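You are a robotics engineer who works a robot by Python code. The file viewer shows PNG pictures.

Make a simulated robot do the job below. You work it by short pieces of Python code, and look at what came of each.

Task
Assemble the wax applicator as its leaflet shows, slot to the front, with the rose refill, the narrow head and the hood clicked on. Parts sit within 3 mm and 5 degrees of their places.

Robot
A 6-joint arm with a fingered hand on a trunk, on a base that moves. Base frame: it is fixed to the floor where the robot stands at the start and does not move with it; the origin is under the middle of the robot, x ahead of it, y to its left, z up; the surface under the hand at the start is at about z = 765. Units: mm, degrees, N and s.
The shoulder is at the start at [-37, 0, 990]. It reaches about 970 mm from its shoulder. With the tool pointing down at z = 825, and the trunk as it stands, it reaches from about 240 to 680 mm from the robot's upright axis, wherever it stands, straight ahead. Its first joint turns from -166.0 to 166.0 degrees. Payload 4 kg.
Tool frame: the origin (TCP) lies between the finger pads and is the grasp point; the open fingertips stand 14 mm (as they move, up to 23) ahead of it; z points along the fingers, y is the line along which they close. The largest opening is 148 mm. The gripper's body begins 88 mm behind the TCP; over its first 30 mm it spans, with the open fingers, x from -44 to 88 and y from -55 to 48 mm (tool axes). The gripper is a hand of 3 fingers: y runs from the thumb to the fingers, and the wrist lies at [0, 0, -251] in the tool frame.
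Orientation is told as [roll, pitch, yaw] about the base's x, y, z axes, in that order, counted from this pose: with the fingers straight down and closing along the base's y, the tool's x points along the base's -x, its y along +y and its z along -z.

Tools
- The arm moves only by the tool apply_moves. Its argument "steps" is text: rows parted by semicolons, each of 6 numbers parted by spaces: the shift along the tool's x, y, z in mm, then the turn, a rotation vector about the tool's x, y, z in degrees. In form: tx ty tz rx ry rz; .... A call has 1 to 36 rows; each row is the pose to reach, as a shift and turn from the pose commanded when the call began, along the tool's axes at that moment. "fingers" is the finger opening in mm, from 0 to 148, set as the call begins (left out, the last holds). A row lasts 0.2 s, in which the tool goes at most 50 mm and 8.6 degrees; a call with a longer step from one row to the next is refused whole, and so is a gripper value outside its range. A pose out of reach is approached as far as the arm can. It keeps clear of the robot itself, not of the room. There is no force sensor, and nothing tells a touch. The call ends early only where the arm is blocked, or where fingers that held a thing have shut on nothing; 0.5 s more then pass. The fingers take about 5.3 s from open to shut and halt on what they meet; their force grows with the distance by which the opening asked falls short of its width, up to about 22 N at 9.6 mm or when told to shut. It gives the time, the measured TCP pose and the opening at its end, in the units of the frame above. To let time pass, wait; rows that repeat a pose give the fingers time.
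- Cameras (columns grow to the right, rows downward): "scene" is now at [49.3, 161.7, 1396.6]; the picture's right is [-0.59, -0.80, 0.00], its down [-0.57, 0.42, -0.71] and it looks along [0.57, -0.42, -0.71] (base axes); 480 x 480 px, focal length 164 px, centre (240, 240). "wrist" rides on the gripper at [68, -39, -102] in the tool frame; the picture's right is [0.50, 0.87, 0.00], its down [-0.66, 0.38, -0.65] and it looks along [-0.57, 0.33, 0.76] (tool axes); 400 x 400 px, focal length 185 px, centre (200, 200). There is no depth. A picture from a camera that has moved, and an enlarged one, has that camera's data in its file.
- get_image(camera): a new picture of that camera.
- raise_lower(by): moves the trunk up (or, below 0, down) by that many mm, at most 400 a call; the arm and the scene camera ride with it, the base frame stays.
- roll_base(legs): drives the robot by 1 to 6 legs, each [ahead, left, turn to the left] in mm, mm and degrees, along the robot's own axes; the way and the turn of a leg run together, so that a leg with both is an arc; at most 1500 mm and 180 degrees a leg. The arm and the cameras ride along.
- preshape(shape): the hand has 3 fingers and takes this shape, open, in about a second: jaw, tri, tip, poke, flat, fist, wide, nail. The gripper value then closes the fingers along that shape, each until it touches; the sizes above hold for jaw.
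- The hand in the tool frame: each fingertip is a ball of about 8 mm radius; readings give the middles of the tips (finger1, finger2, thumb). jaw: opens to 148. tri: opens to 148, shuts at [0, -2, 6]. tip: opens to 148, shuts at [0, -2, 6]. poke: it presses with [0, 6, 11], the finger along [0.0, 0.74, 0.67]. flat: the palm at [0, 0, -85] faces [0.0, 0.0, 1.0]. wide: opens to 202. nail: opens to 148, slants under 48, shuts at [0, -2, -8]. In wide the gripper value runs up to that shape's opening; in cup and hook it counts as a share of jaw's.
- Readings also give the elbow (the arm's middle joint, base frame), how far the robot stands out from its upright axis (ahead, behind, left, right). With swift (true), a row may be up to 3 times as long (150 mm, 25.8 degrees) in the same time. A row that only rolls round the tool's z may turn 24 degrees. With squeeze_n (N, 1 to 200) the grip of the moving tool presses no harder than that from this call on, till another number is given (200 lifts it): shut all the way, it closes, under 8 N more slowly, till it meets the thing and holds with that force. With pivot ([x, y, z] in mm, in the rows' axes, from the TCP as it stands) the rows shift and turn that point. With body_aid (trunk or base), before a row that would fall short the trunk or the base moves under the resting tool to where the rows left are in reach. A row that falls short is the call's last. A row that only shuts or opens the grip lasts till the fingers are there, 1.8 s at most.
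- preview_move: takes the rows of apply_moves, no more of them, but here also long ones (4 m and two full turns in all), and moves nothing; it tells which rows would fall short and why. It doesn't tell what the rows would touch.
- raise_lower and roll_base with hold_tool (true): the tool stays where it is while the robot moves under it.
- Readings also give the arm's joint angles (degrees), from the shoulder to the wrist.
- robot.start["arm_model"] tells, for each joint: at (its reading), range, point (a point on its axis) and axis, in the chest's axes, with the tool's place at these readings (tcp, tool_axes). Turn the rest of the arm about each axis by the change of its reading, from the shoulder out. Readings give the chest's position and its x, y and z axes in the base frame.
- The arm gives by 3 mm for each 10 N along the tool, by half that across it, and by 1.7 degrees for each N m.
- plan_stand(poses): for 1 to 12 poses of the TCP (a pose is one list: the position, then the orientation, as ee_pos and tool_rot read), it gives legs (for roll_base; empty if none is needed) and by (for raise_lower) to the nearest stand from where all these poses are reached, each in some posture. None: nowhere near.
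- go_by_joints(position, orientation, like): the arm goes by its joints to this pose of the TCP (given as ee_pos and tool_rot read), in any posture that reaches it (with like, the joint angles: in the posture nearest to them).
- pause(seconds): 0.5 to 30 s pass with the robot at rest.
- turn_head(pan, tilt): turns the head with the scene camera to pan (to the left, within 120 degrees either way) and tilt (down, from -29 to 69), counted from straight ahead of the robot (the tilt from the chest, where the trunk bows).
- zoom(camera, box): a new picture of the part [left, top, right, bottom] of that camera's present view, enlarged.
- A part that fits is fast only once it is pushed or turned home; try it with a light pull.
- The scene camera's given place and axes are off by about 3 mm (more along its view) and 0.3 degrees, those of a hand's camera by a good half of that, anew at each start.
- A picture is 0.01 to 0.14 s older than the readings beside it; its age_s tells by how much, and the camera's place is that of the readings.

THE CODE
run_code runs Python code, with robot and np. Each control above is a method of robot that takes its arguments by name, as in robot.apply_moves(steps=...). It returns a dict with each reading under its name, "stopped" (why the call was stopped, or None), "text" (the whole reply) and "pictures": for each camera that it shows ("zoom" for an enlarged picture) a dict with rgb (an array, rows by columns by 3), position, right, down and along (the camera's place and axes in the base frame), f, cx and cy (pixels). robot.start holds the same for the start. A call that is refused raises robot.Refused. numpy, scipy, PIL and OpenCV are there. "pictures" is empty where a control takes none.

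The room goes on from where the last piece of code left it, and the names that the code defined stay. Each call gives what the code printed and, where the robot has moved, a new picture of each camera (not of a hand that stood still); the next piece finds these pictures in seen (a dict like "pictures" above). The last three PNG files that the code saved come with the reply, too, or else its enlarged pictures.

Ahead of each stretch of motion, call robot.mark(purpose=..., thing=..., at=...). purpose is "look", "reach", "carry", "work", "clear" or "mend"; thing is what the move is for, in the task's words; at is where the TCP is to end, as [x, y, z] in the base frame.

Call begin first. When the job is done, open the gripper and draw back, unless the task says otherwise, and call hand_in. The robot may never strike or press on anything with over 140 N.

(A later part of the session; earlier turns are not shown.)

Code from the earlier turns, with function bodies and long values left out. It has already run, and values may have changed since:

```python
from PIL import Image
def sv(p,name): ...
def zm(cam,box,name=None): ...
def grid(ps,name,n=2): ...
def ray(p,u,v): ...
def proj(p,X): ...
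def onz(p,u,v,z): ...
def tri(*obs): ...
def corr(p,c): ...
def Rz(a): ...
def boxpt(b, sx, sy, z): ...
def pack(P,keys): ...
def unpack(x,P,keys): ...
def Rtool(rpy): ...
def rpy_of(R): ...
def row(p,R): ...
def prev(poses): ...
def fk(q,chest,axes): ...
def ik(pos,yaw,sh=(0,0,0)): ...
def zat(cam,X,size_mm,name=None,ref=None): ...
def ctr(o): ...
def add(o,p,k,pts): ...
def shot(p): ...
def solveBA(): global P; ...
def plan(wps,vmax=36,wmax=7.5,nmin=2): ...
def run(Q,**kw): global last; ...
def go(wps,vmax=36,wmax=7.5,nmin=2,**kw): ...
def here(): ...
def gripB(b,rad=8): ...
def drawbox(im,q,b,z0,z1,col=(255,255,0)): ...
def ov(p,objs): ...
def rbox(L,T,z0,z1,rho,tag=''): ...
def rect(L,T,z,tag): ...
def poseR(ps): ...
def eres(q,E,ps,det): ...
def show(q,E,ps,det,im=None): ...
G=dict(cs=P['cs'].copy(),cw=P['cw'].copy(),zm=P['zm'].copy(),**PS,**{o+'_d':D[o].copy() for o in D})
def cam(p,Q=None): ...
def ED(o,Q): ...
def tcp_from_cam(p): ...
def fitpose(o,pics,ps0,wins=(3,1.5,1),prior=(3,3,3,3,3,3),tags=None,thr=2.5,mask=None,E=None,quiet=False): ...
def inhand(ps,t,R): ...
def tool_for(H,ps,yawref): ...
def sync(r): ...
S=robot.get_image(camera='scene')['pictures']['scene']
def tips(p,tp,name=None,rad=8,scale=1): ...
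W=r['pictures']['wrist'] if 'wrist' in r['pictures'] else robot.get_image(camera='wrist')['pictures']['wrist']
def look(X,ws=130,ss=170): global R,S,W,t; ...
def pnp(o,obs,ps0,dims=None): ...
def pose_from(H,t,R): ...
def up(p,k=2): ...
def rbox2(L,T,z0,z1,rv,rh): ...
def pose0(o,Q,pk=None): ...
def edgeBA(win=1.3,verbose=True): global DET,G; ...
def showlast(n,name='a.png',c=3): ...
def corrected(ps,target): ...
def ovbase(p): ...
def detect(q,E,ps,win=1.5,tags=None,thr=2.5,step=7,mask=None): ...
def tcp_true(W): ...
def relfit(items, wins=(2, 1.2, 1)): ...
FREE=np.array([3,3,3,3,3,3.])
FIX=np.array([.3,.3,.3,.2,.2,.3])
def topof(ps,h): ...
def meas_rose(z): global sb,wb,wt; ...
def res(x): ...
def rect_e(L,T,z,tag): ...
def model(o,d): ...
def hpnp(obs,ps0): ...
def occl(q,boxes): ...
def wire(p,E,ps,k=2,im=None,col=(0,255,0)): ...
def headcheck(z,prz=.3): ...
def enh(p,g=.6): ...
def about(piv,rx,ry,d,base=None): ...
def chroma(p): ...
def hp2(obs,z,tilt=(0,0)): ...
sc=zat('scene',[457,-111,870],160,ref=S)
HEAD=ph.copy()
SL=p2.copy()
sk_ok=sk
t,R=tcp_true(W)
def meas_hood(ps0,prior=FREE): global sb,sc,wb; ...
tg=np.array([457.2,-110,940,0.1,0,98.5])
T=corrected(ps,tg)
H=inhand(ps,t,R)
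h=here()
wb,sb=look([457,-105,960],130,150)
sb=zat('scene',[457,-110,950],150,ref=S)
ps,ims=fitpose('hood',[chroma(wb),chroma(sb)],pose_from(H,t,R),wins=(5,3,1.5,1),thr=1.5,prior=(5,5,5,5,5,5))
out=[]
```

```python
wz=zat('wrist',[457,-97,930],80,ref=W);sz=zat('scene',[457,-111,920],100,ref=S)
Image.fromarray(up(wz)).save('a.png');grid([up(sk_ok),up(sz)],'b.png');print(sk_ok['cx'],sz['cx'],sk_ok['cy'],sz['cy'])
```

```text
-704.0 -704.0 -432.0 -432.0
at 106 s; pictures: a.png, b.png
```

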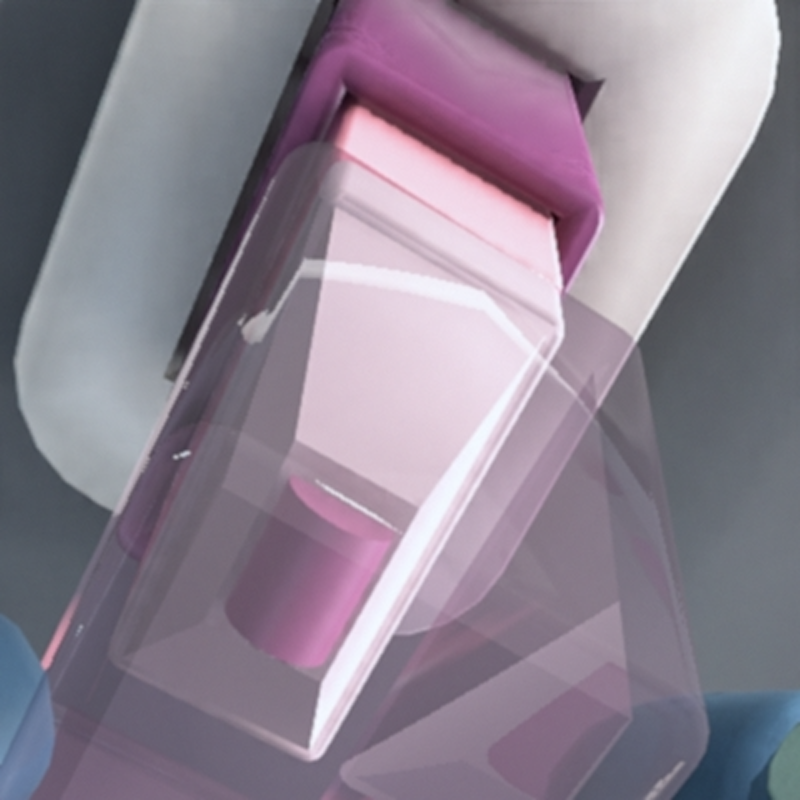

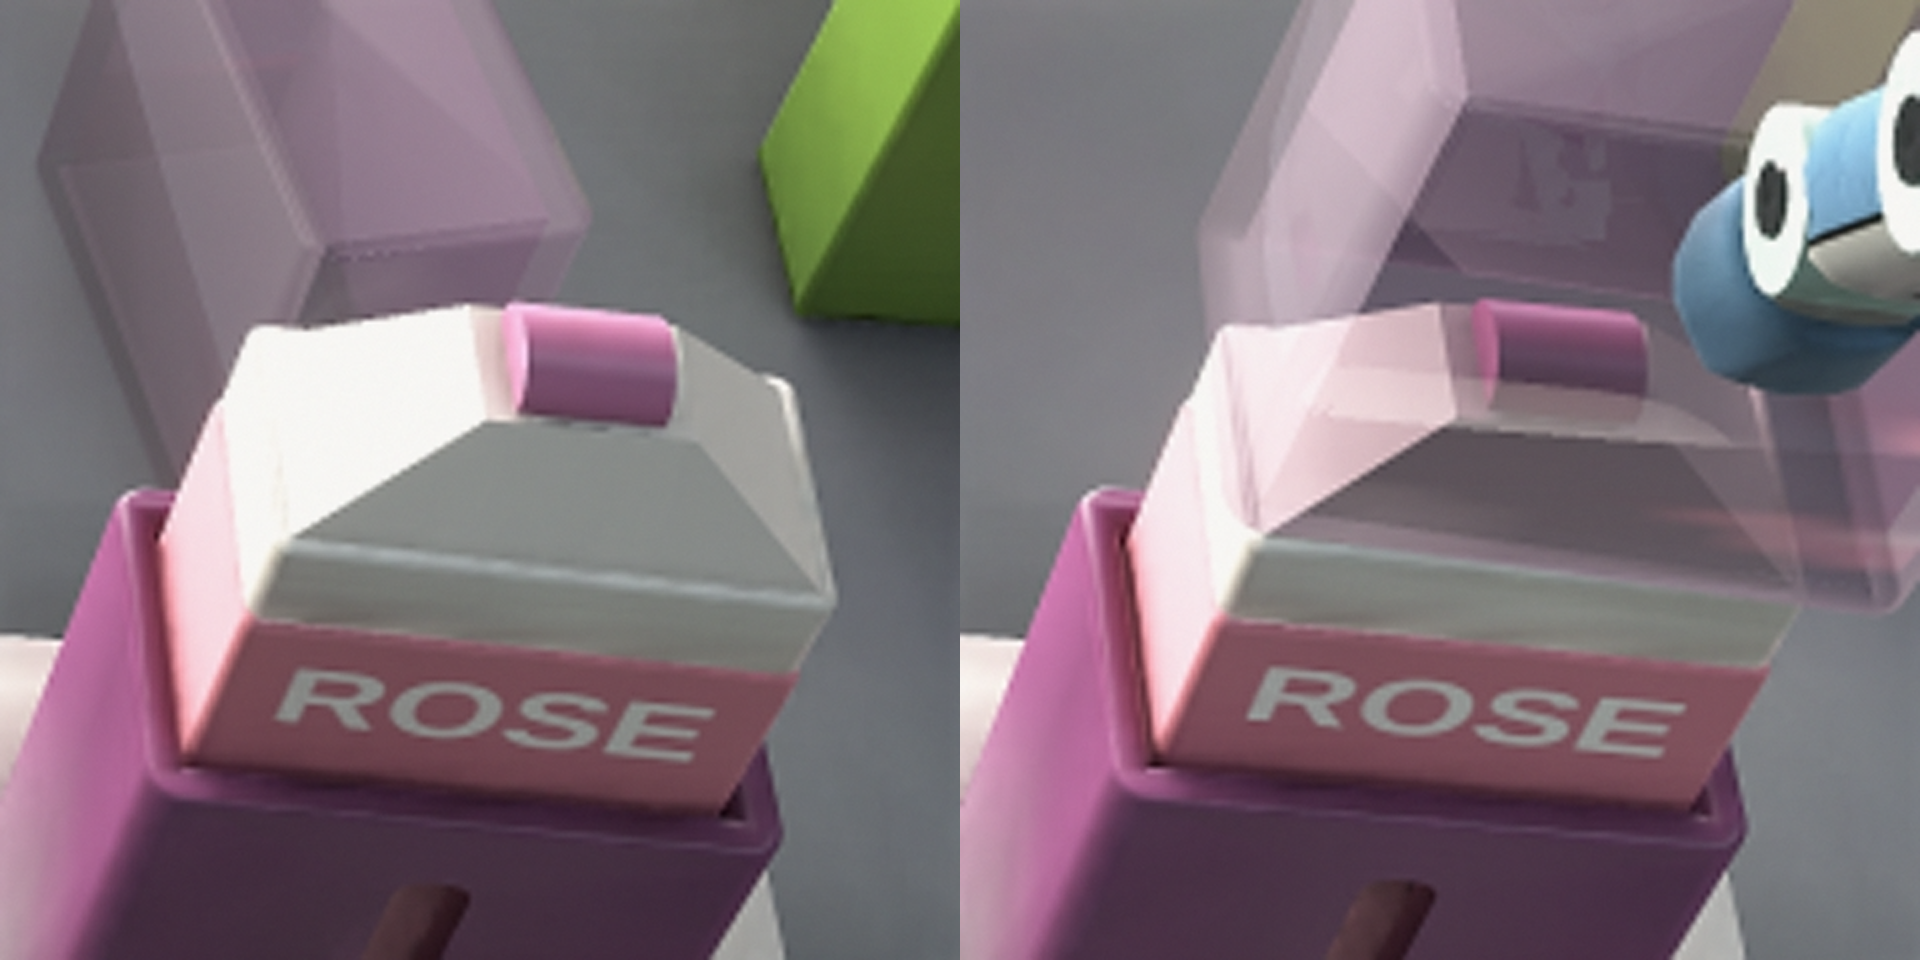

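```python
OBw=[(wz,1,1,3,335,207),(wz,1,-1,3,545,331),(wz,1,1,2,296,440),(wz,1,-1,2,418,507),(wz,-1,-1,3,312,748),(wz,-1,1,3,127,660),(wz,-1,-1,2,322,679),(wz,-1,1,2,200,616)]
OBs=[(sz,1,1,2,497,418),(sz,1,-1,2,480,303),(sz,1,1,0,260,617),(sz,-1,1,0,808,668),(sz,1,-1,1,262,323),(sz,1,1,3,304,537),(sz,-1,1,3,830,586)]
a=hp2([(p,a,b,c,u/2,v/2) for p,a,b,c,u,v in OBw],916.9,(0,-.5));b=hp2([(p,a,b,c,u/2,v/2) for p,a,b,c,u,v in OBs],916.9,(0,-.5))
sb2=zat('scene',[457,-110,975],125,ref=S);wb2=zat('wrist',[457,-108,1000],105,ref=W)
out=[]
for z in(939.3,940):
  for pp in([wb,wb2],[sb,sb2,sz]):
    q,ims=fitpose('hood',[chroma(p) for p in pp],np.r_[ps[:2],z,ps[3:]],wins=(1.2,.8),thr=1.2,prior=(3,3,.05,2,2,2))
    if z==940: out+=ims
grid(out,'a.png',3)
```

```text
[ 457.79 -111.22   99.12] [-0.2 -0.4  0.4 -0.2 -0.2 -0.1  0.1  0.   0.1  0.3 -0.5 -0.4  0.   0.3  0.4  0.6]
[ 458.07 -111.     98.9 ] [ 0.2 -0.2 -0.  -0.2  0.   0.1 -0.3  0.  -0.1  0.  -0.2  0.2  0.3  0.1]
hood pose [ 457.62 -112.07  939.31    2.41    0.55   97.44] sd [0.1  0.16 0.05 0.27 0.12 0.16]
hood pose [ 457.83 -111.53  939.3     2.31    0.59   97.45] sd [0.1  0.1  0.05 0.18 0.19 0.26]
hood pose [ 457.57 -111.85  939.98    2.2     0.29   97.62] sd [0.09 0.17 0.05 0.3  0.12 0.16]
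hood pose [ 457.41 -111.37  940.      2.28    0.42   97.43] sd [0.1  0.1  0.05 0.18 0.18 0.25]
at 106 s; pictures: a.png
```

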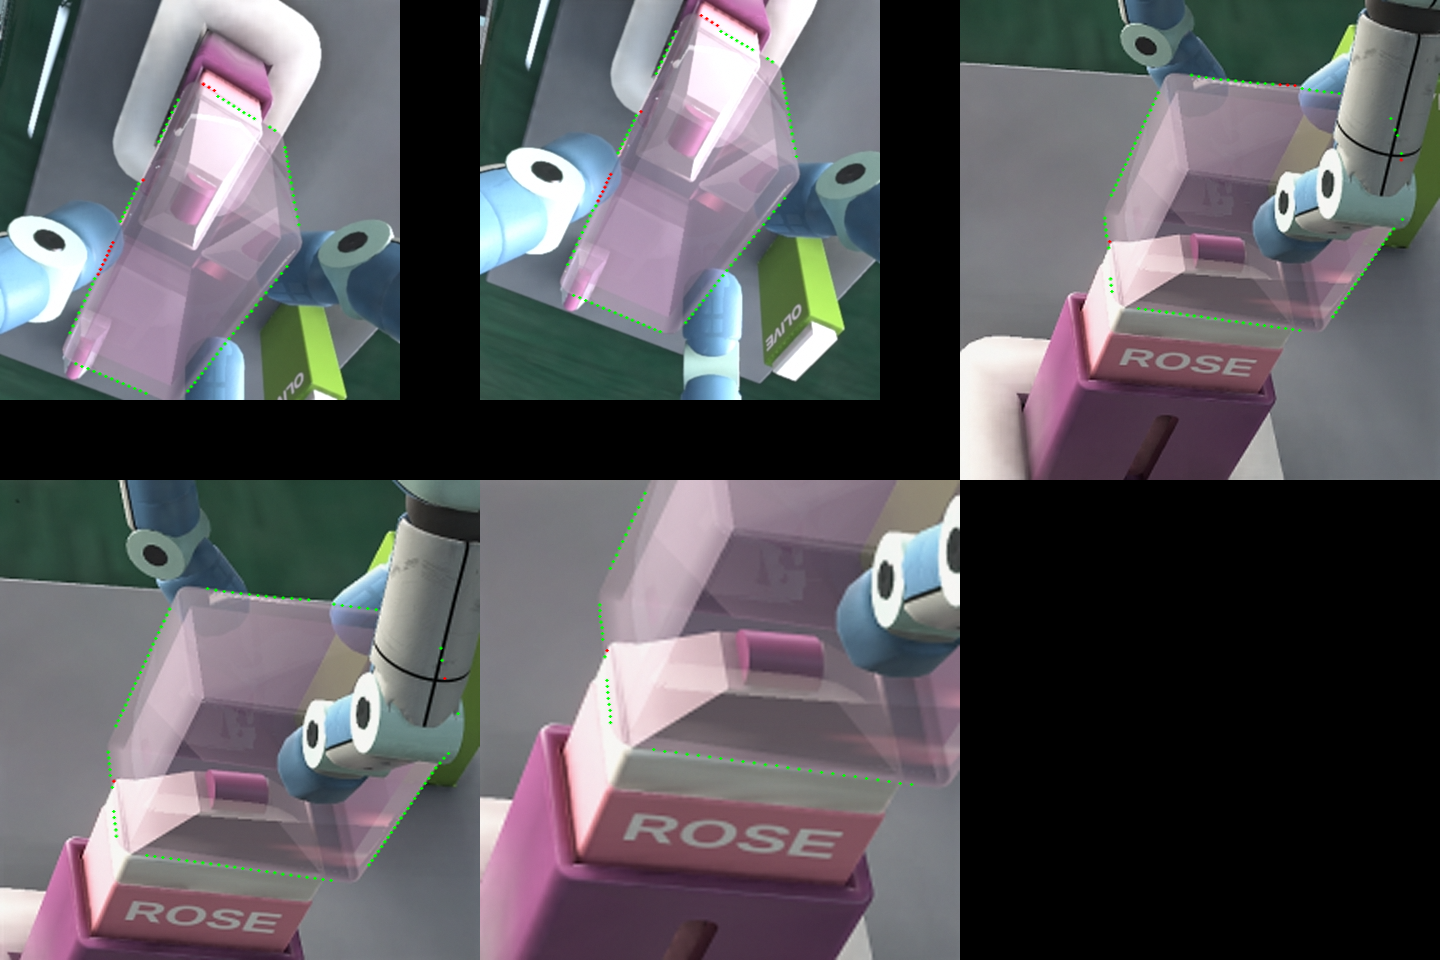

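```python
robot.mark(purpose='carry',thing='hood',at=[469,-110,953])
cur=np.array([457.6,-111.65,939.8,2.3,.4,97.5]);tg=np.array([457.9,-111.0,934,0,0,99.0])
r=go([corrected(cur,tg)],nmin=4)
def mh(ps0,pz=1.):
    global wb,sb,sb2,wb2,sz
    z=ps0[2];wb,sb=look([457,-105,z+20],130,150);sb=zat('scene',[457,-110,z+12],150,ref=S);sb2=zat('scene',[457,-110,z+35],125,ref=S);wb2=zat('wrist',[457,-108,z+60],105,ref=W);sz=zat('scene',[457,-111,920],100,ref=S)
    q,ims=fitpose('hood',[chroma(p) for p in(wb,wb2,sb,sb2)],ps0,wins=(3,1.5,.9),thr=1.2,prior=(3,3,pz,2,2,2));print('in hand',inhand(q,t,R)[0])
    for pp in([wb,wb2],[sb,sb2]): fitpose('hood',[chroma(p) for p in pp],q,wins=(.9,),thr=1.2,prior=(3,3,.05,2,2,2))
    grid([up(ims[0]),up(ims[2])],'a.png');return q
ps=mh(tg)
```

```text
rows 4 stopped None | cmd [ 469.83 -109.63  995.62   -3.82   -1.49  -81.74] | is [469.3, -109.8, 996.2] [-3.9, -1.4, -81.8] | open 45.0 [[18.0, 12.5, 3.5], [-19.1, 12.8, 2.5], [-0.2, -34.9, 5.8]] | q [-18.2, 4.0, 0.0, 97.3, -4.7, 71.8, 11.6] | chest [5.5, -229.2, 996.2]
tcp by camera [ 468.37 -110.28  995.8 ] [ -3.75  -1.52 -81.9 ]
hood pose [ 456.6  -110.66  933.6    -0.14   -0.05   99.26] sd [0.09 0.1  0.12 0.16 0.1  0.15]
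in hand [ 2.93 -7.61 62.77]
hood pose [ 456.52 -110.82  933.58    0.06    0.05   99.3 ] sd [0.1  0.13 0.05 0.28 0.13 0.16]
hood pose [ 456.61 -110.52  933.6    -0.04   -0.05   99.16] sd [0.12 0.12 0.05 0.19 0.18 0.28]
at 107 s; pictures: scene, wrist, a.png
```

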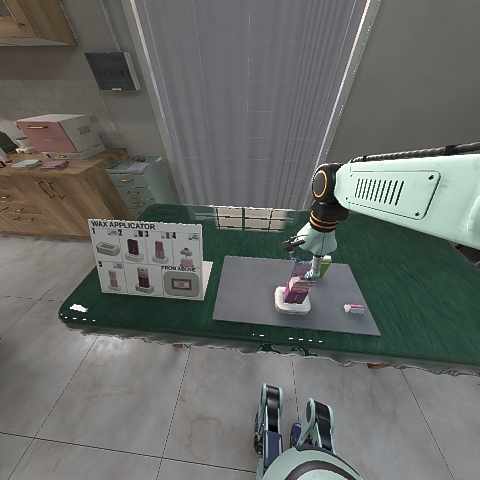

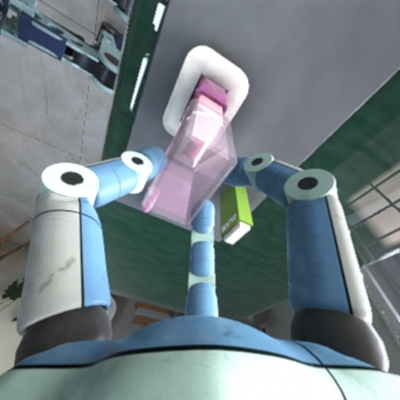

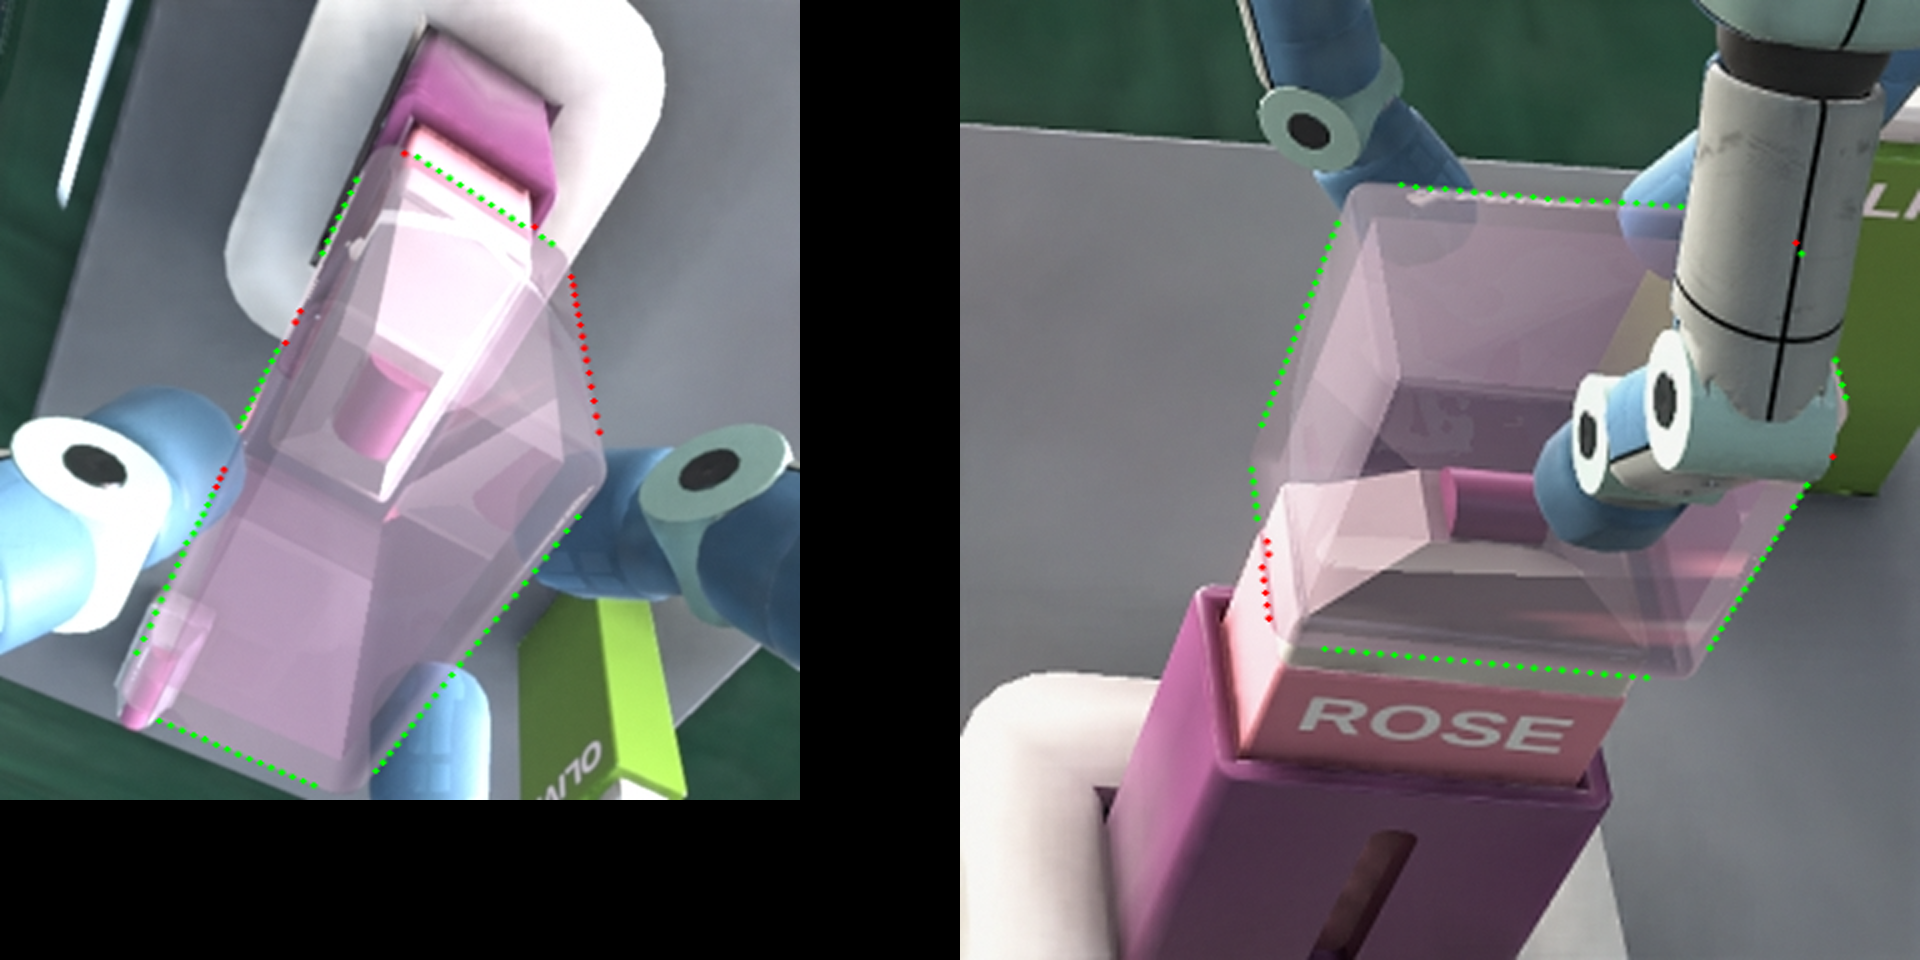

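```python
h=here()
r=run([h+[a,b,c,0,0,0] for a,b,c in[(1,-.15,-.3),(1.4,-.2,-1.5),(1.4,-.2,-3.5),(1.4,-.2,-6),(1.4,-.2,-8.5)]])
ps=mh(np.array([457.9,-111,925.1,0,0,99.1]))
```

```text
rows 5 stopped None | cmd [ 471.23 -109.83  987.12   -3.82   -1.49  -81.74] | is [470.2, -110.6, 989.2] [-3.9, -1.5, -81.9] | open 45.4 [[18.9, 12.9, 3.8], [-19.1, 12.8, 2.5], [-0.2, -34.9, 5.8]] | q [-17.9, 4.6, 0.0, 97.7, -4.6, 70.8, 11.3] | chest [5.5, -229.2, 996.2]
tcp by camera [ 470.49 -110.65  987.39] [ -3.91  -1.59 -81.9 ]
hood pose [ 458.26 -111.55  924.86   -0.18    0.58   99.7 ] sd [0.11 0.09 0.14 0.15 0.11 0.15]
in hand [ 2.57 -7.95 63.18]
hood pose [ 458.25 -111.43  924.86   -0.1     0.51   99.82] sd [0.13 0.12 0.05 0.24 0.15 0.17]
hood pose [ 458.19 -111.7   924.85   -0.33    0.87   99.58] sd [0.12 0.11 0.05 0.19 0.19 0.32]
at 108 s; pictures: scene, wrist, a.png
```

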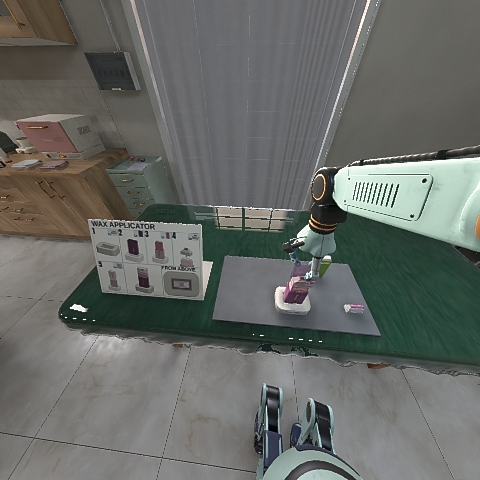

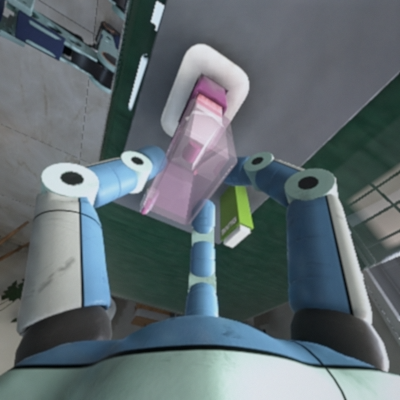

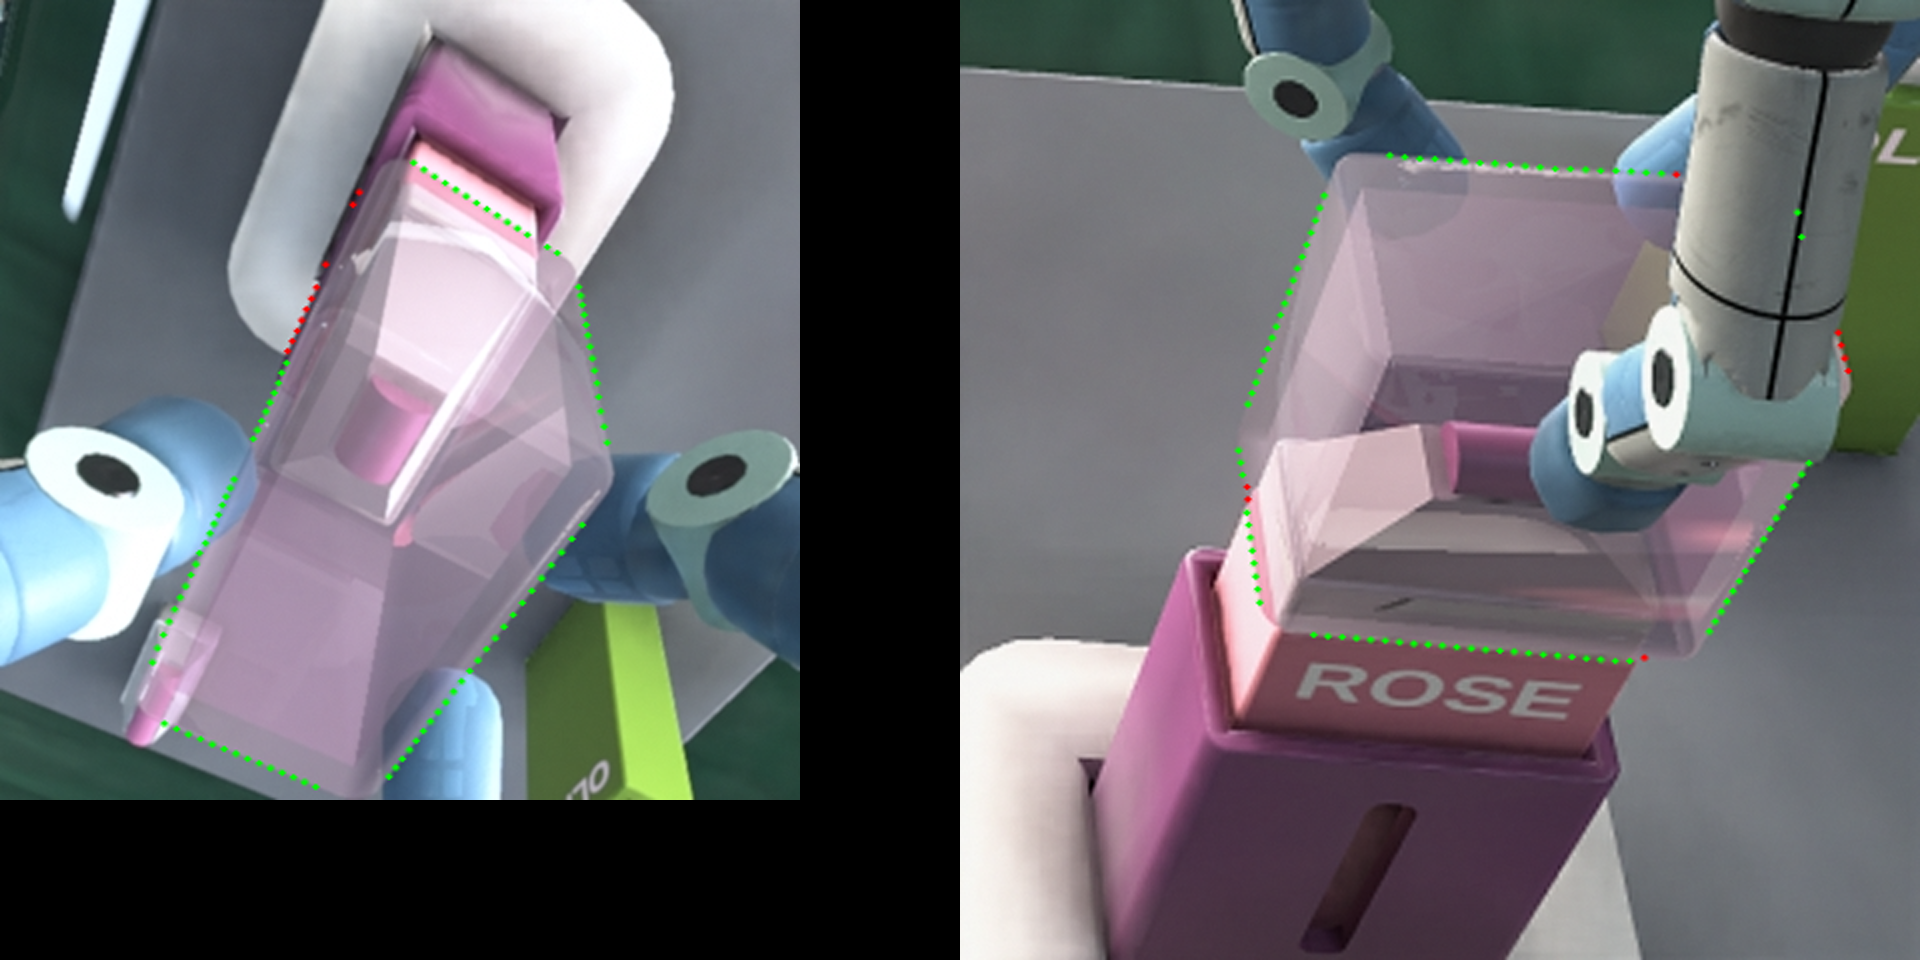

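```python
h=here()
r=run([h+[-.3*k,.45*k,c,0,0,-.5*k] for k,c in[(.6,-2),(1,-5),(1,-7.5),(1,-10),(1,-13)]])
ps=mh(np.array([457.9,-111.1,911.9,0,0.4,99.2]))
```

```text
rows 5 stopped None | cmd [ 470.93 -109.38  974.12   -3.82   -1.49  -82.24] | is [470.2, -109.5, 973.5] [-3.9, -1.5, -82.4] | open 45.4 [[18.9, 12.9, 3.8], [-19.1, 14.2, 2.9], [-0.2, -34.9, 5.8]] | q [-17.9, 5.2, 0.0, 99.3, -4.6, 68.7, 12.0] | chest [5.4, -229.2, 996.2]
tcp by camera [ 469.33 -109.29  973.86] [ -3.82  -1.52 -82.44]
hood pose [ 456.88 -109.98  911.05    0.39    0.97   99.3 ] sd [0.09 0.11 0.16 0.17 0.13 0.17]
in hand [ 2.62 -8.23 63.45]
hood pose [ 456.98 -110.02  911.06   -0.01    0.72   99.47] sd [0.1  0.12 0.05 0.24 0.12 0.16]
hood pose [ 456.15 -110.1   911.05    0.49    2.21   99.92] sd [0.2  0.18 0.05 0.24 0.26 0.43]
at 110 s; pictures: scene, wrist, a.png
```

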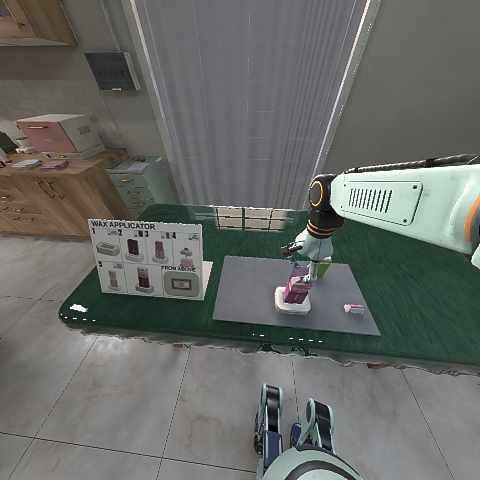

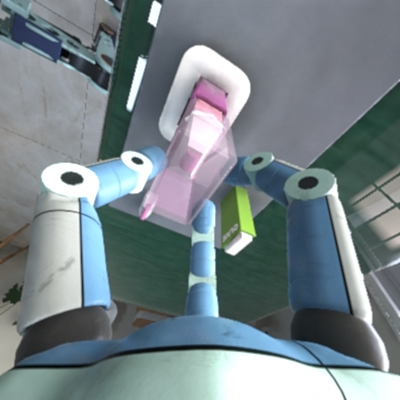

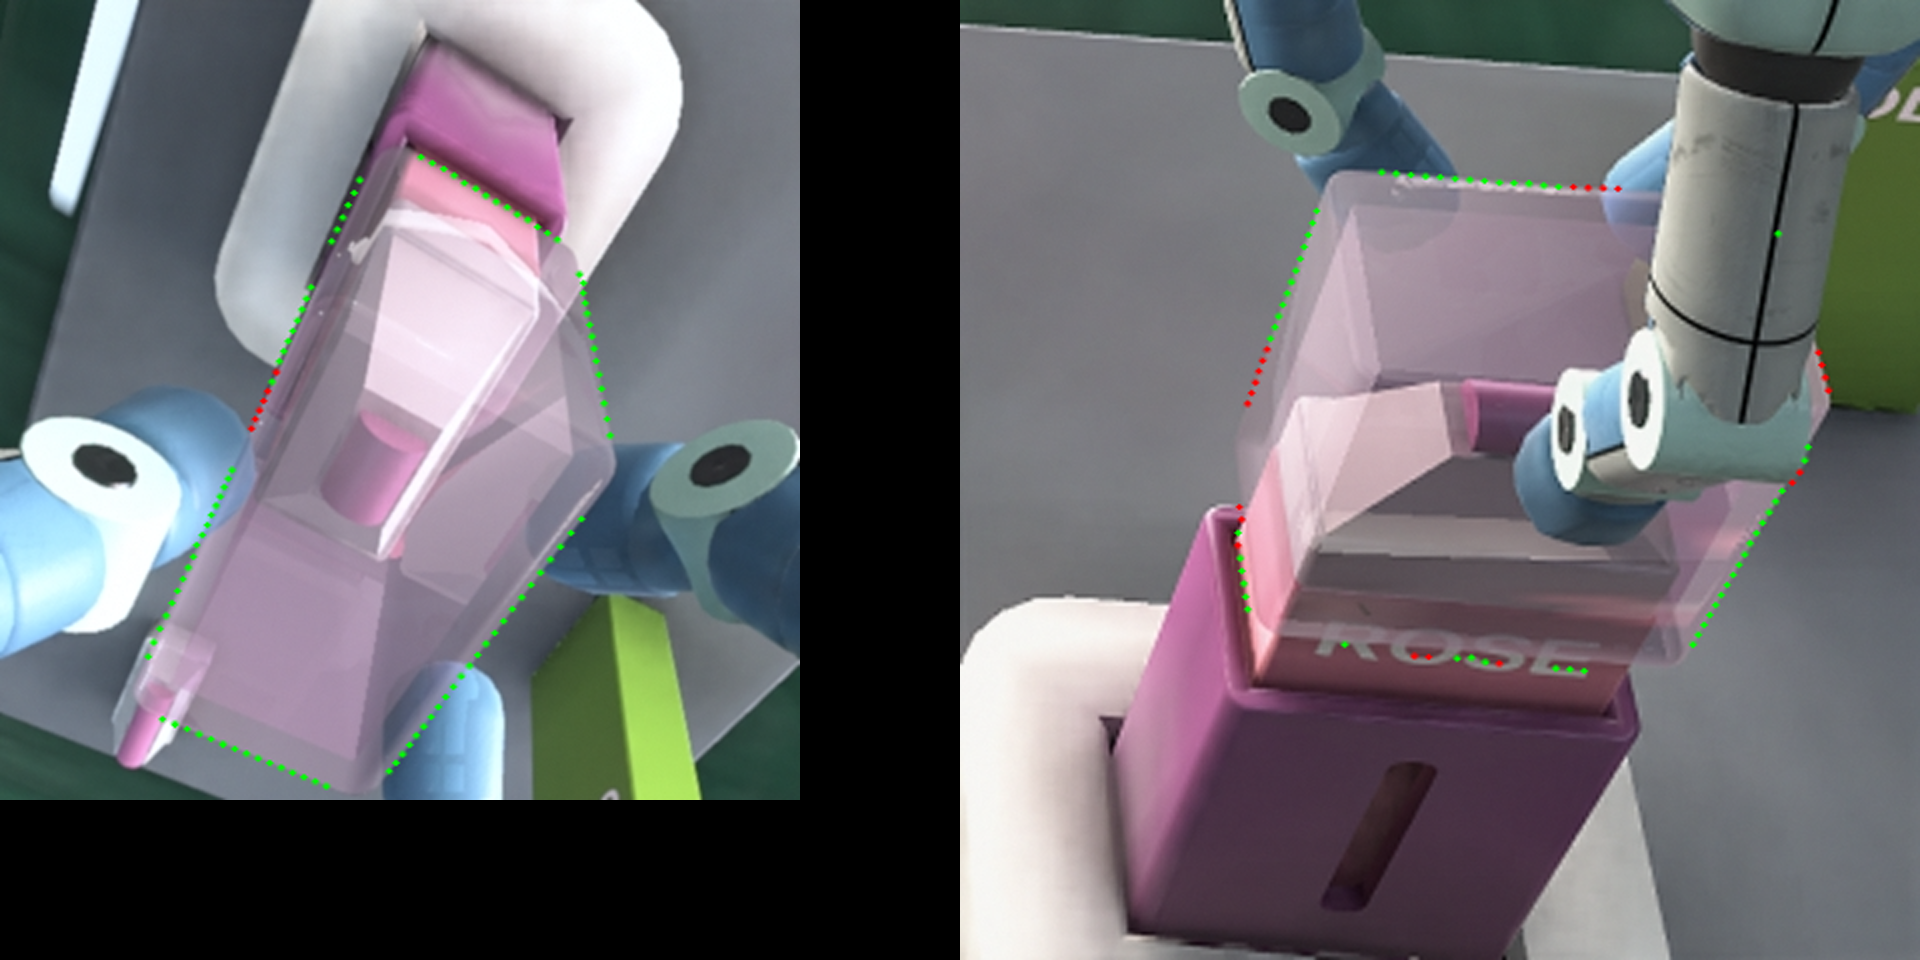

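```python
h=here()
r=run([h+[.3*k,-.4*k,c,0,0,0] for k,c in[(.5,-3),(1,-8),(1,-13),(1,-17),(1,-19.5),(1,-21)]])
ps=mh(np.array([457.5,-110.6,892,0,0.4,99.2]),3)
sz1=sz;Image.fromarray(up(sz)).save('b.png')
```

```text
rows 6 stopped None | cmd [ 471.23 -109.78  953.12   -3.82   -1.49  -82.24] | is [470.9, -110.0, 953.5] [-3.9, -1.5, -82.4] | open 45.4 [[18.9, 12.9, 3.8], [-19.1, 14.2, 2.9], [-0.2, -34.9, 5.8]] | q [-17.7, 6.4, 0.0, 101.0, -4.7, 65.7, 12.1] | chest [5.4, -229.2, 996.2]
tcp by camera [ 470.48 -109.85  955.41] [ -3.87  -1.51 -82.4 ]
hood pose [ 458.25 -110.46  892.93   -0.23    0.37   99.5 ] sd [0.08 0.09 0.13 0.14 0.1  0.14]
in hand [ 2.65 -7.97 63.12]
hood pose [ 458.24 -110.54  892.93   -0.12    0.5    99.42] sd [0.09 0.11 0.05 0.23 0.12 0.15]
hood pose [ 458.3  -110.3   892.93   -0.13    0.03   99.48] sd [0.11 0.1  0.05 0.17 0.16 0.25]
at 111 s; pictures: scene, wrist, a.png, b.png
```

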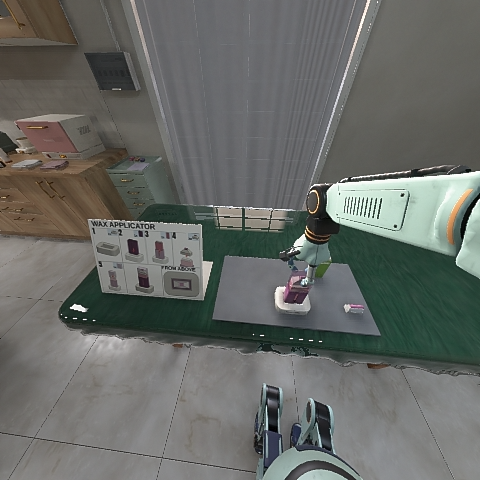

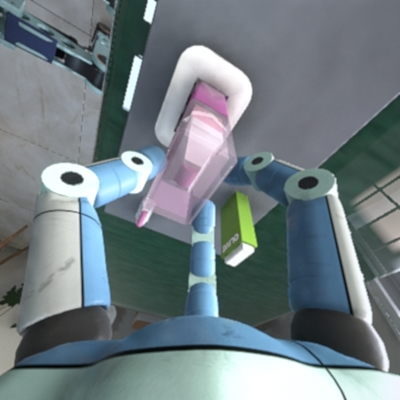

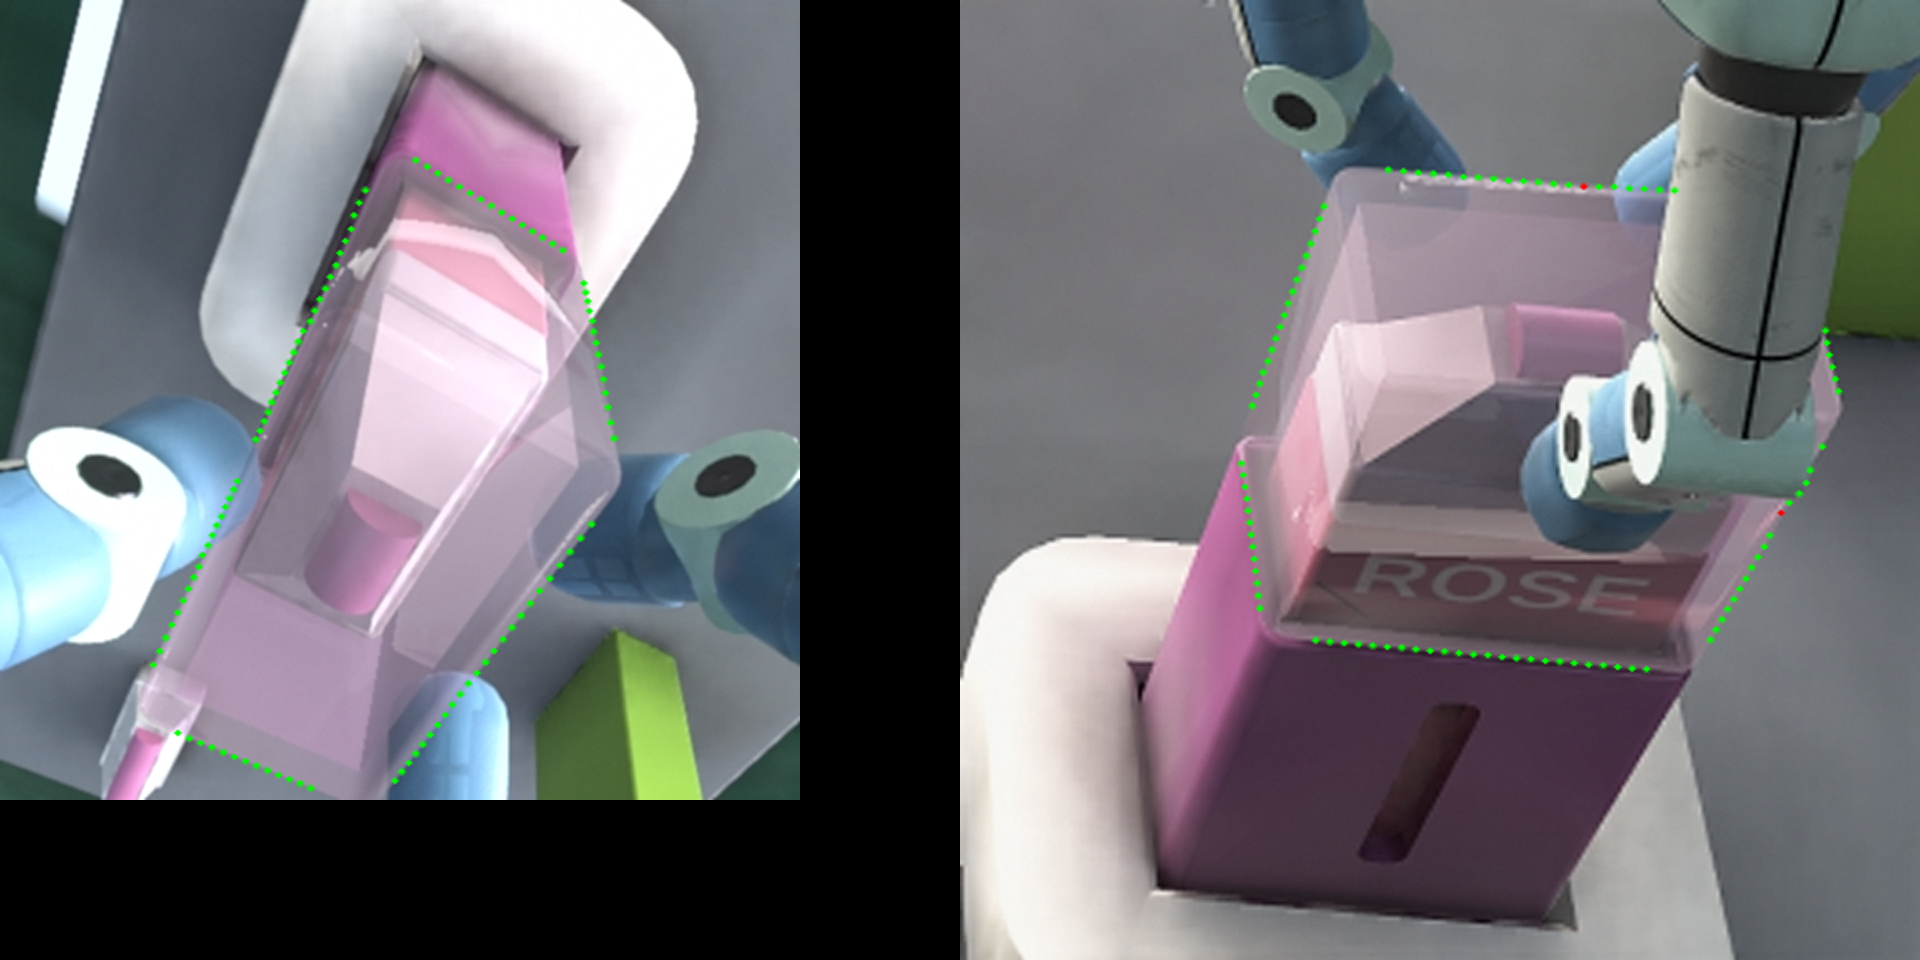

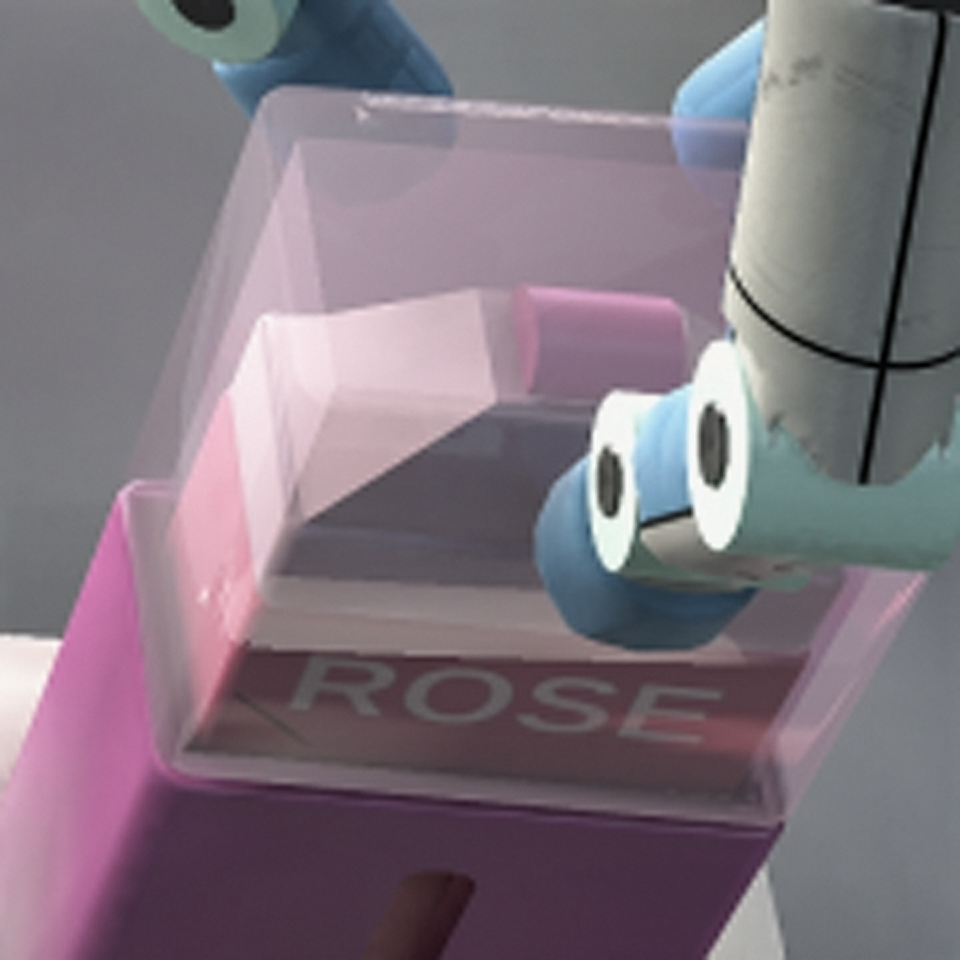

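```python
robot.mark(purpose='work',thing='hood',at=[469,-110,951])
h=here()
r=run([h+[-1.2*k,0,c,0,0,0] for k,c in[(.5,-1.2),(1,-2.5),(1,-4),(1,-5.5),(1,-7)]],fingers=0,squeeze_n=16)
ps=mh(np.array([457.5,-110.6,891,0,0.2,99.2]),3)
sz2=sz;grid([up(sz1),up(sz2)],'b.png')
```

```text
rows 5 stopped None | cmd [ 470.03 -109.78  946.12   -3.82   -1.49  -82.24] | is [469.5, -109.6, 951.9] [-3.8, -1.5, -82.5] | open 45.4 [[18.8, 12.1, 2.6], [-18.2, 12.9, 3.2], [-0.2, -34.9, 5.8]] | q [-17.8, 6.3, 0.0, 101.7, -4.8, 65.1, 12.2] | chest [5.0, -229.6, 996.3]
tcp by camera [ 470.54 -110.89  953.39] [ -3.67  -1.56 -82.41]
hood pose [ 455.48 -110.11  891.77    1.2     3.03   99.79] sd [0.17 0.13 0.23 0.18 0.14 0.2 ]
in hand [  4.45 -10.86  62.35]
hood pose [ 457.32 -110.61  891.77    0.86    1.35   99.52] sd [0.47 0.39 0.05 0.47 0.45 0.25]
hood pose [ 455.41 -110.1   891.77    1.25    3.09  100.03] sd [0.16 0.12 0.05 0.25 0.58 0.36]
at 112 s; pictures: scene, wrist, a.png, b.png
```

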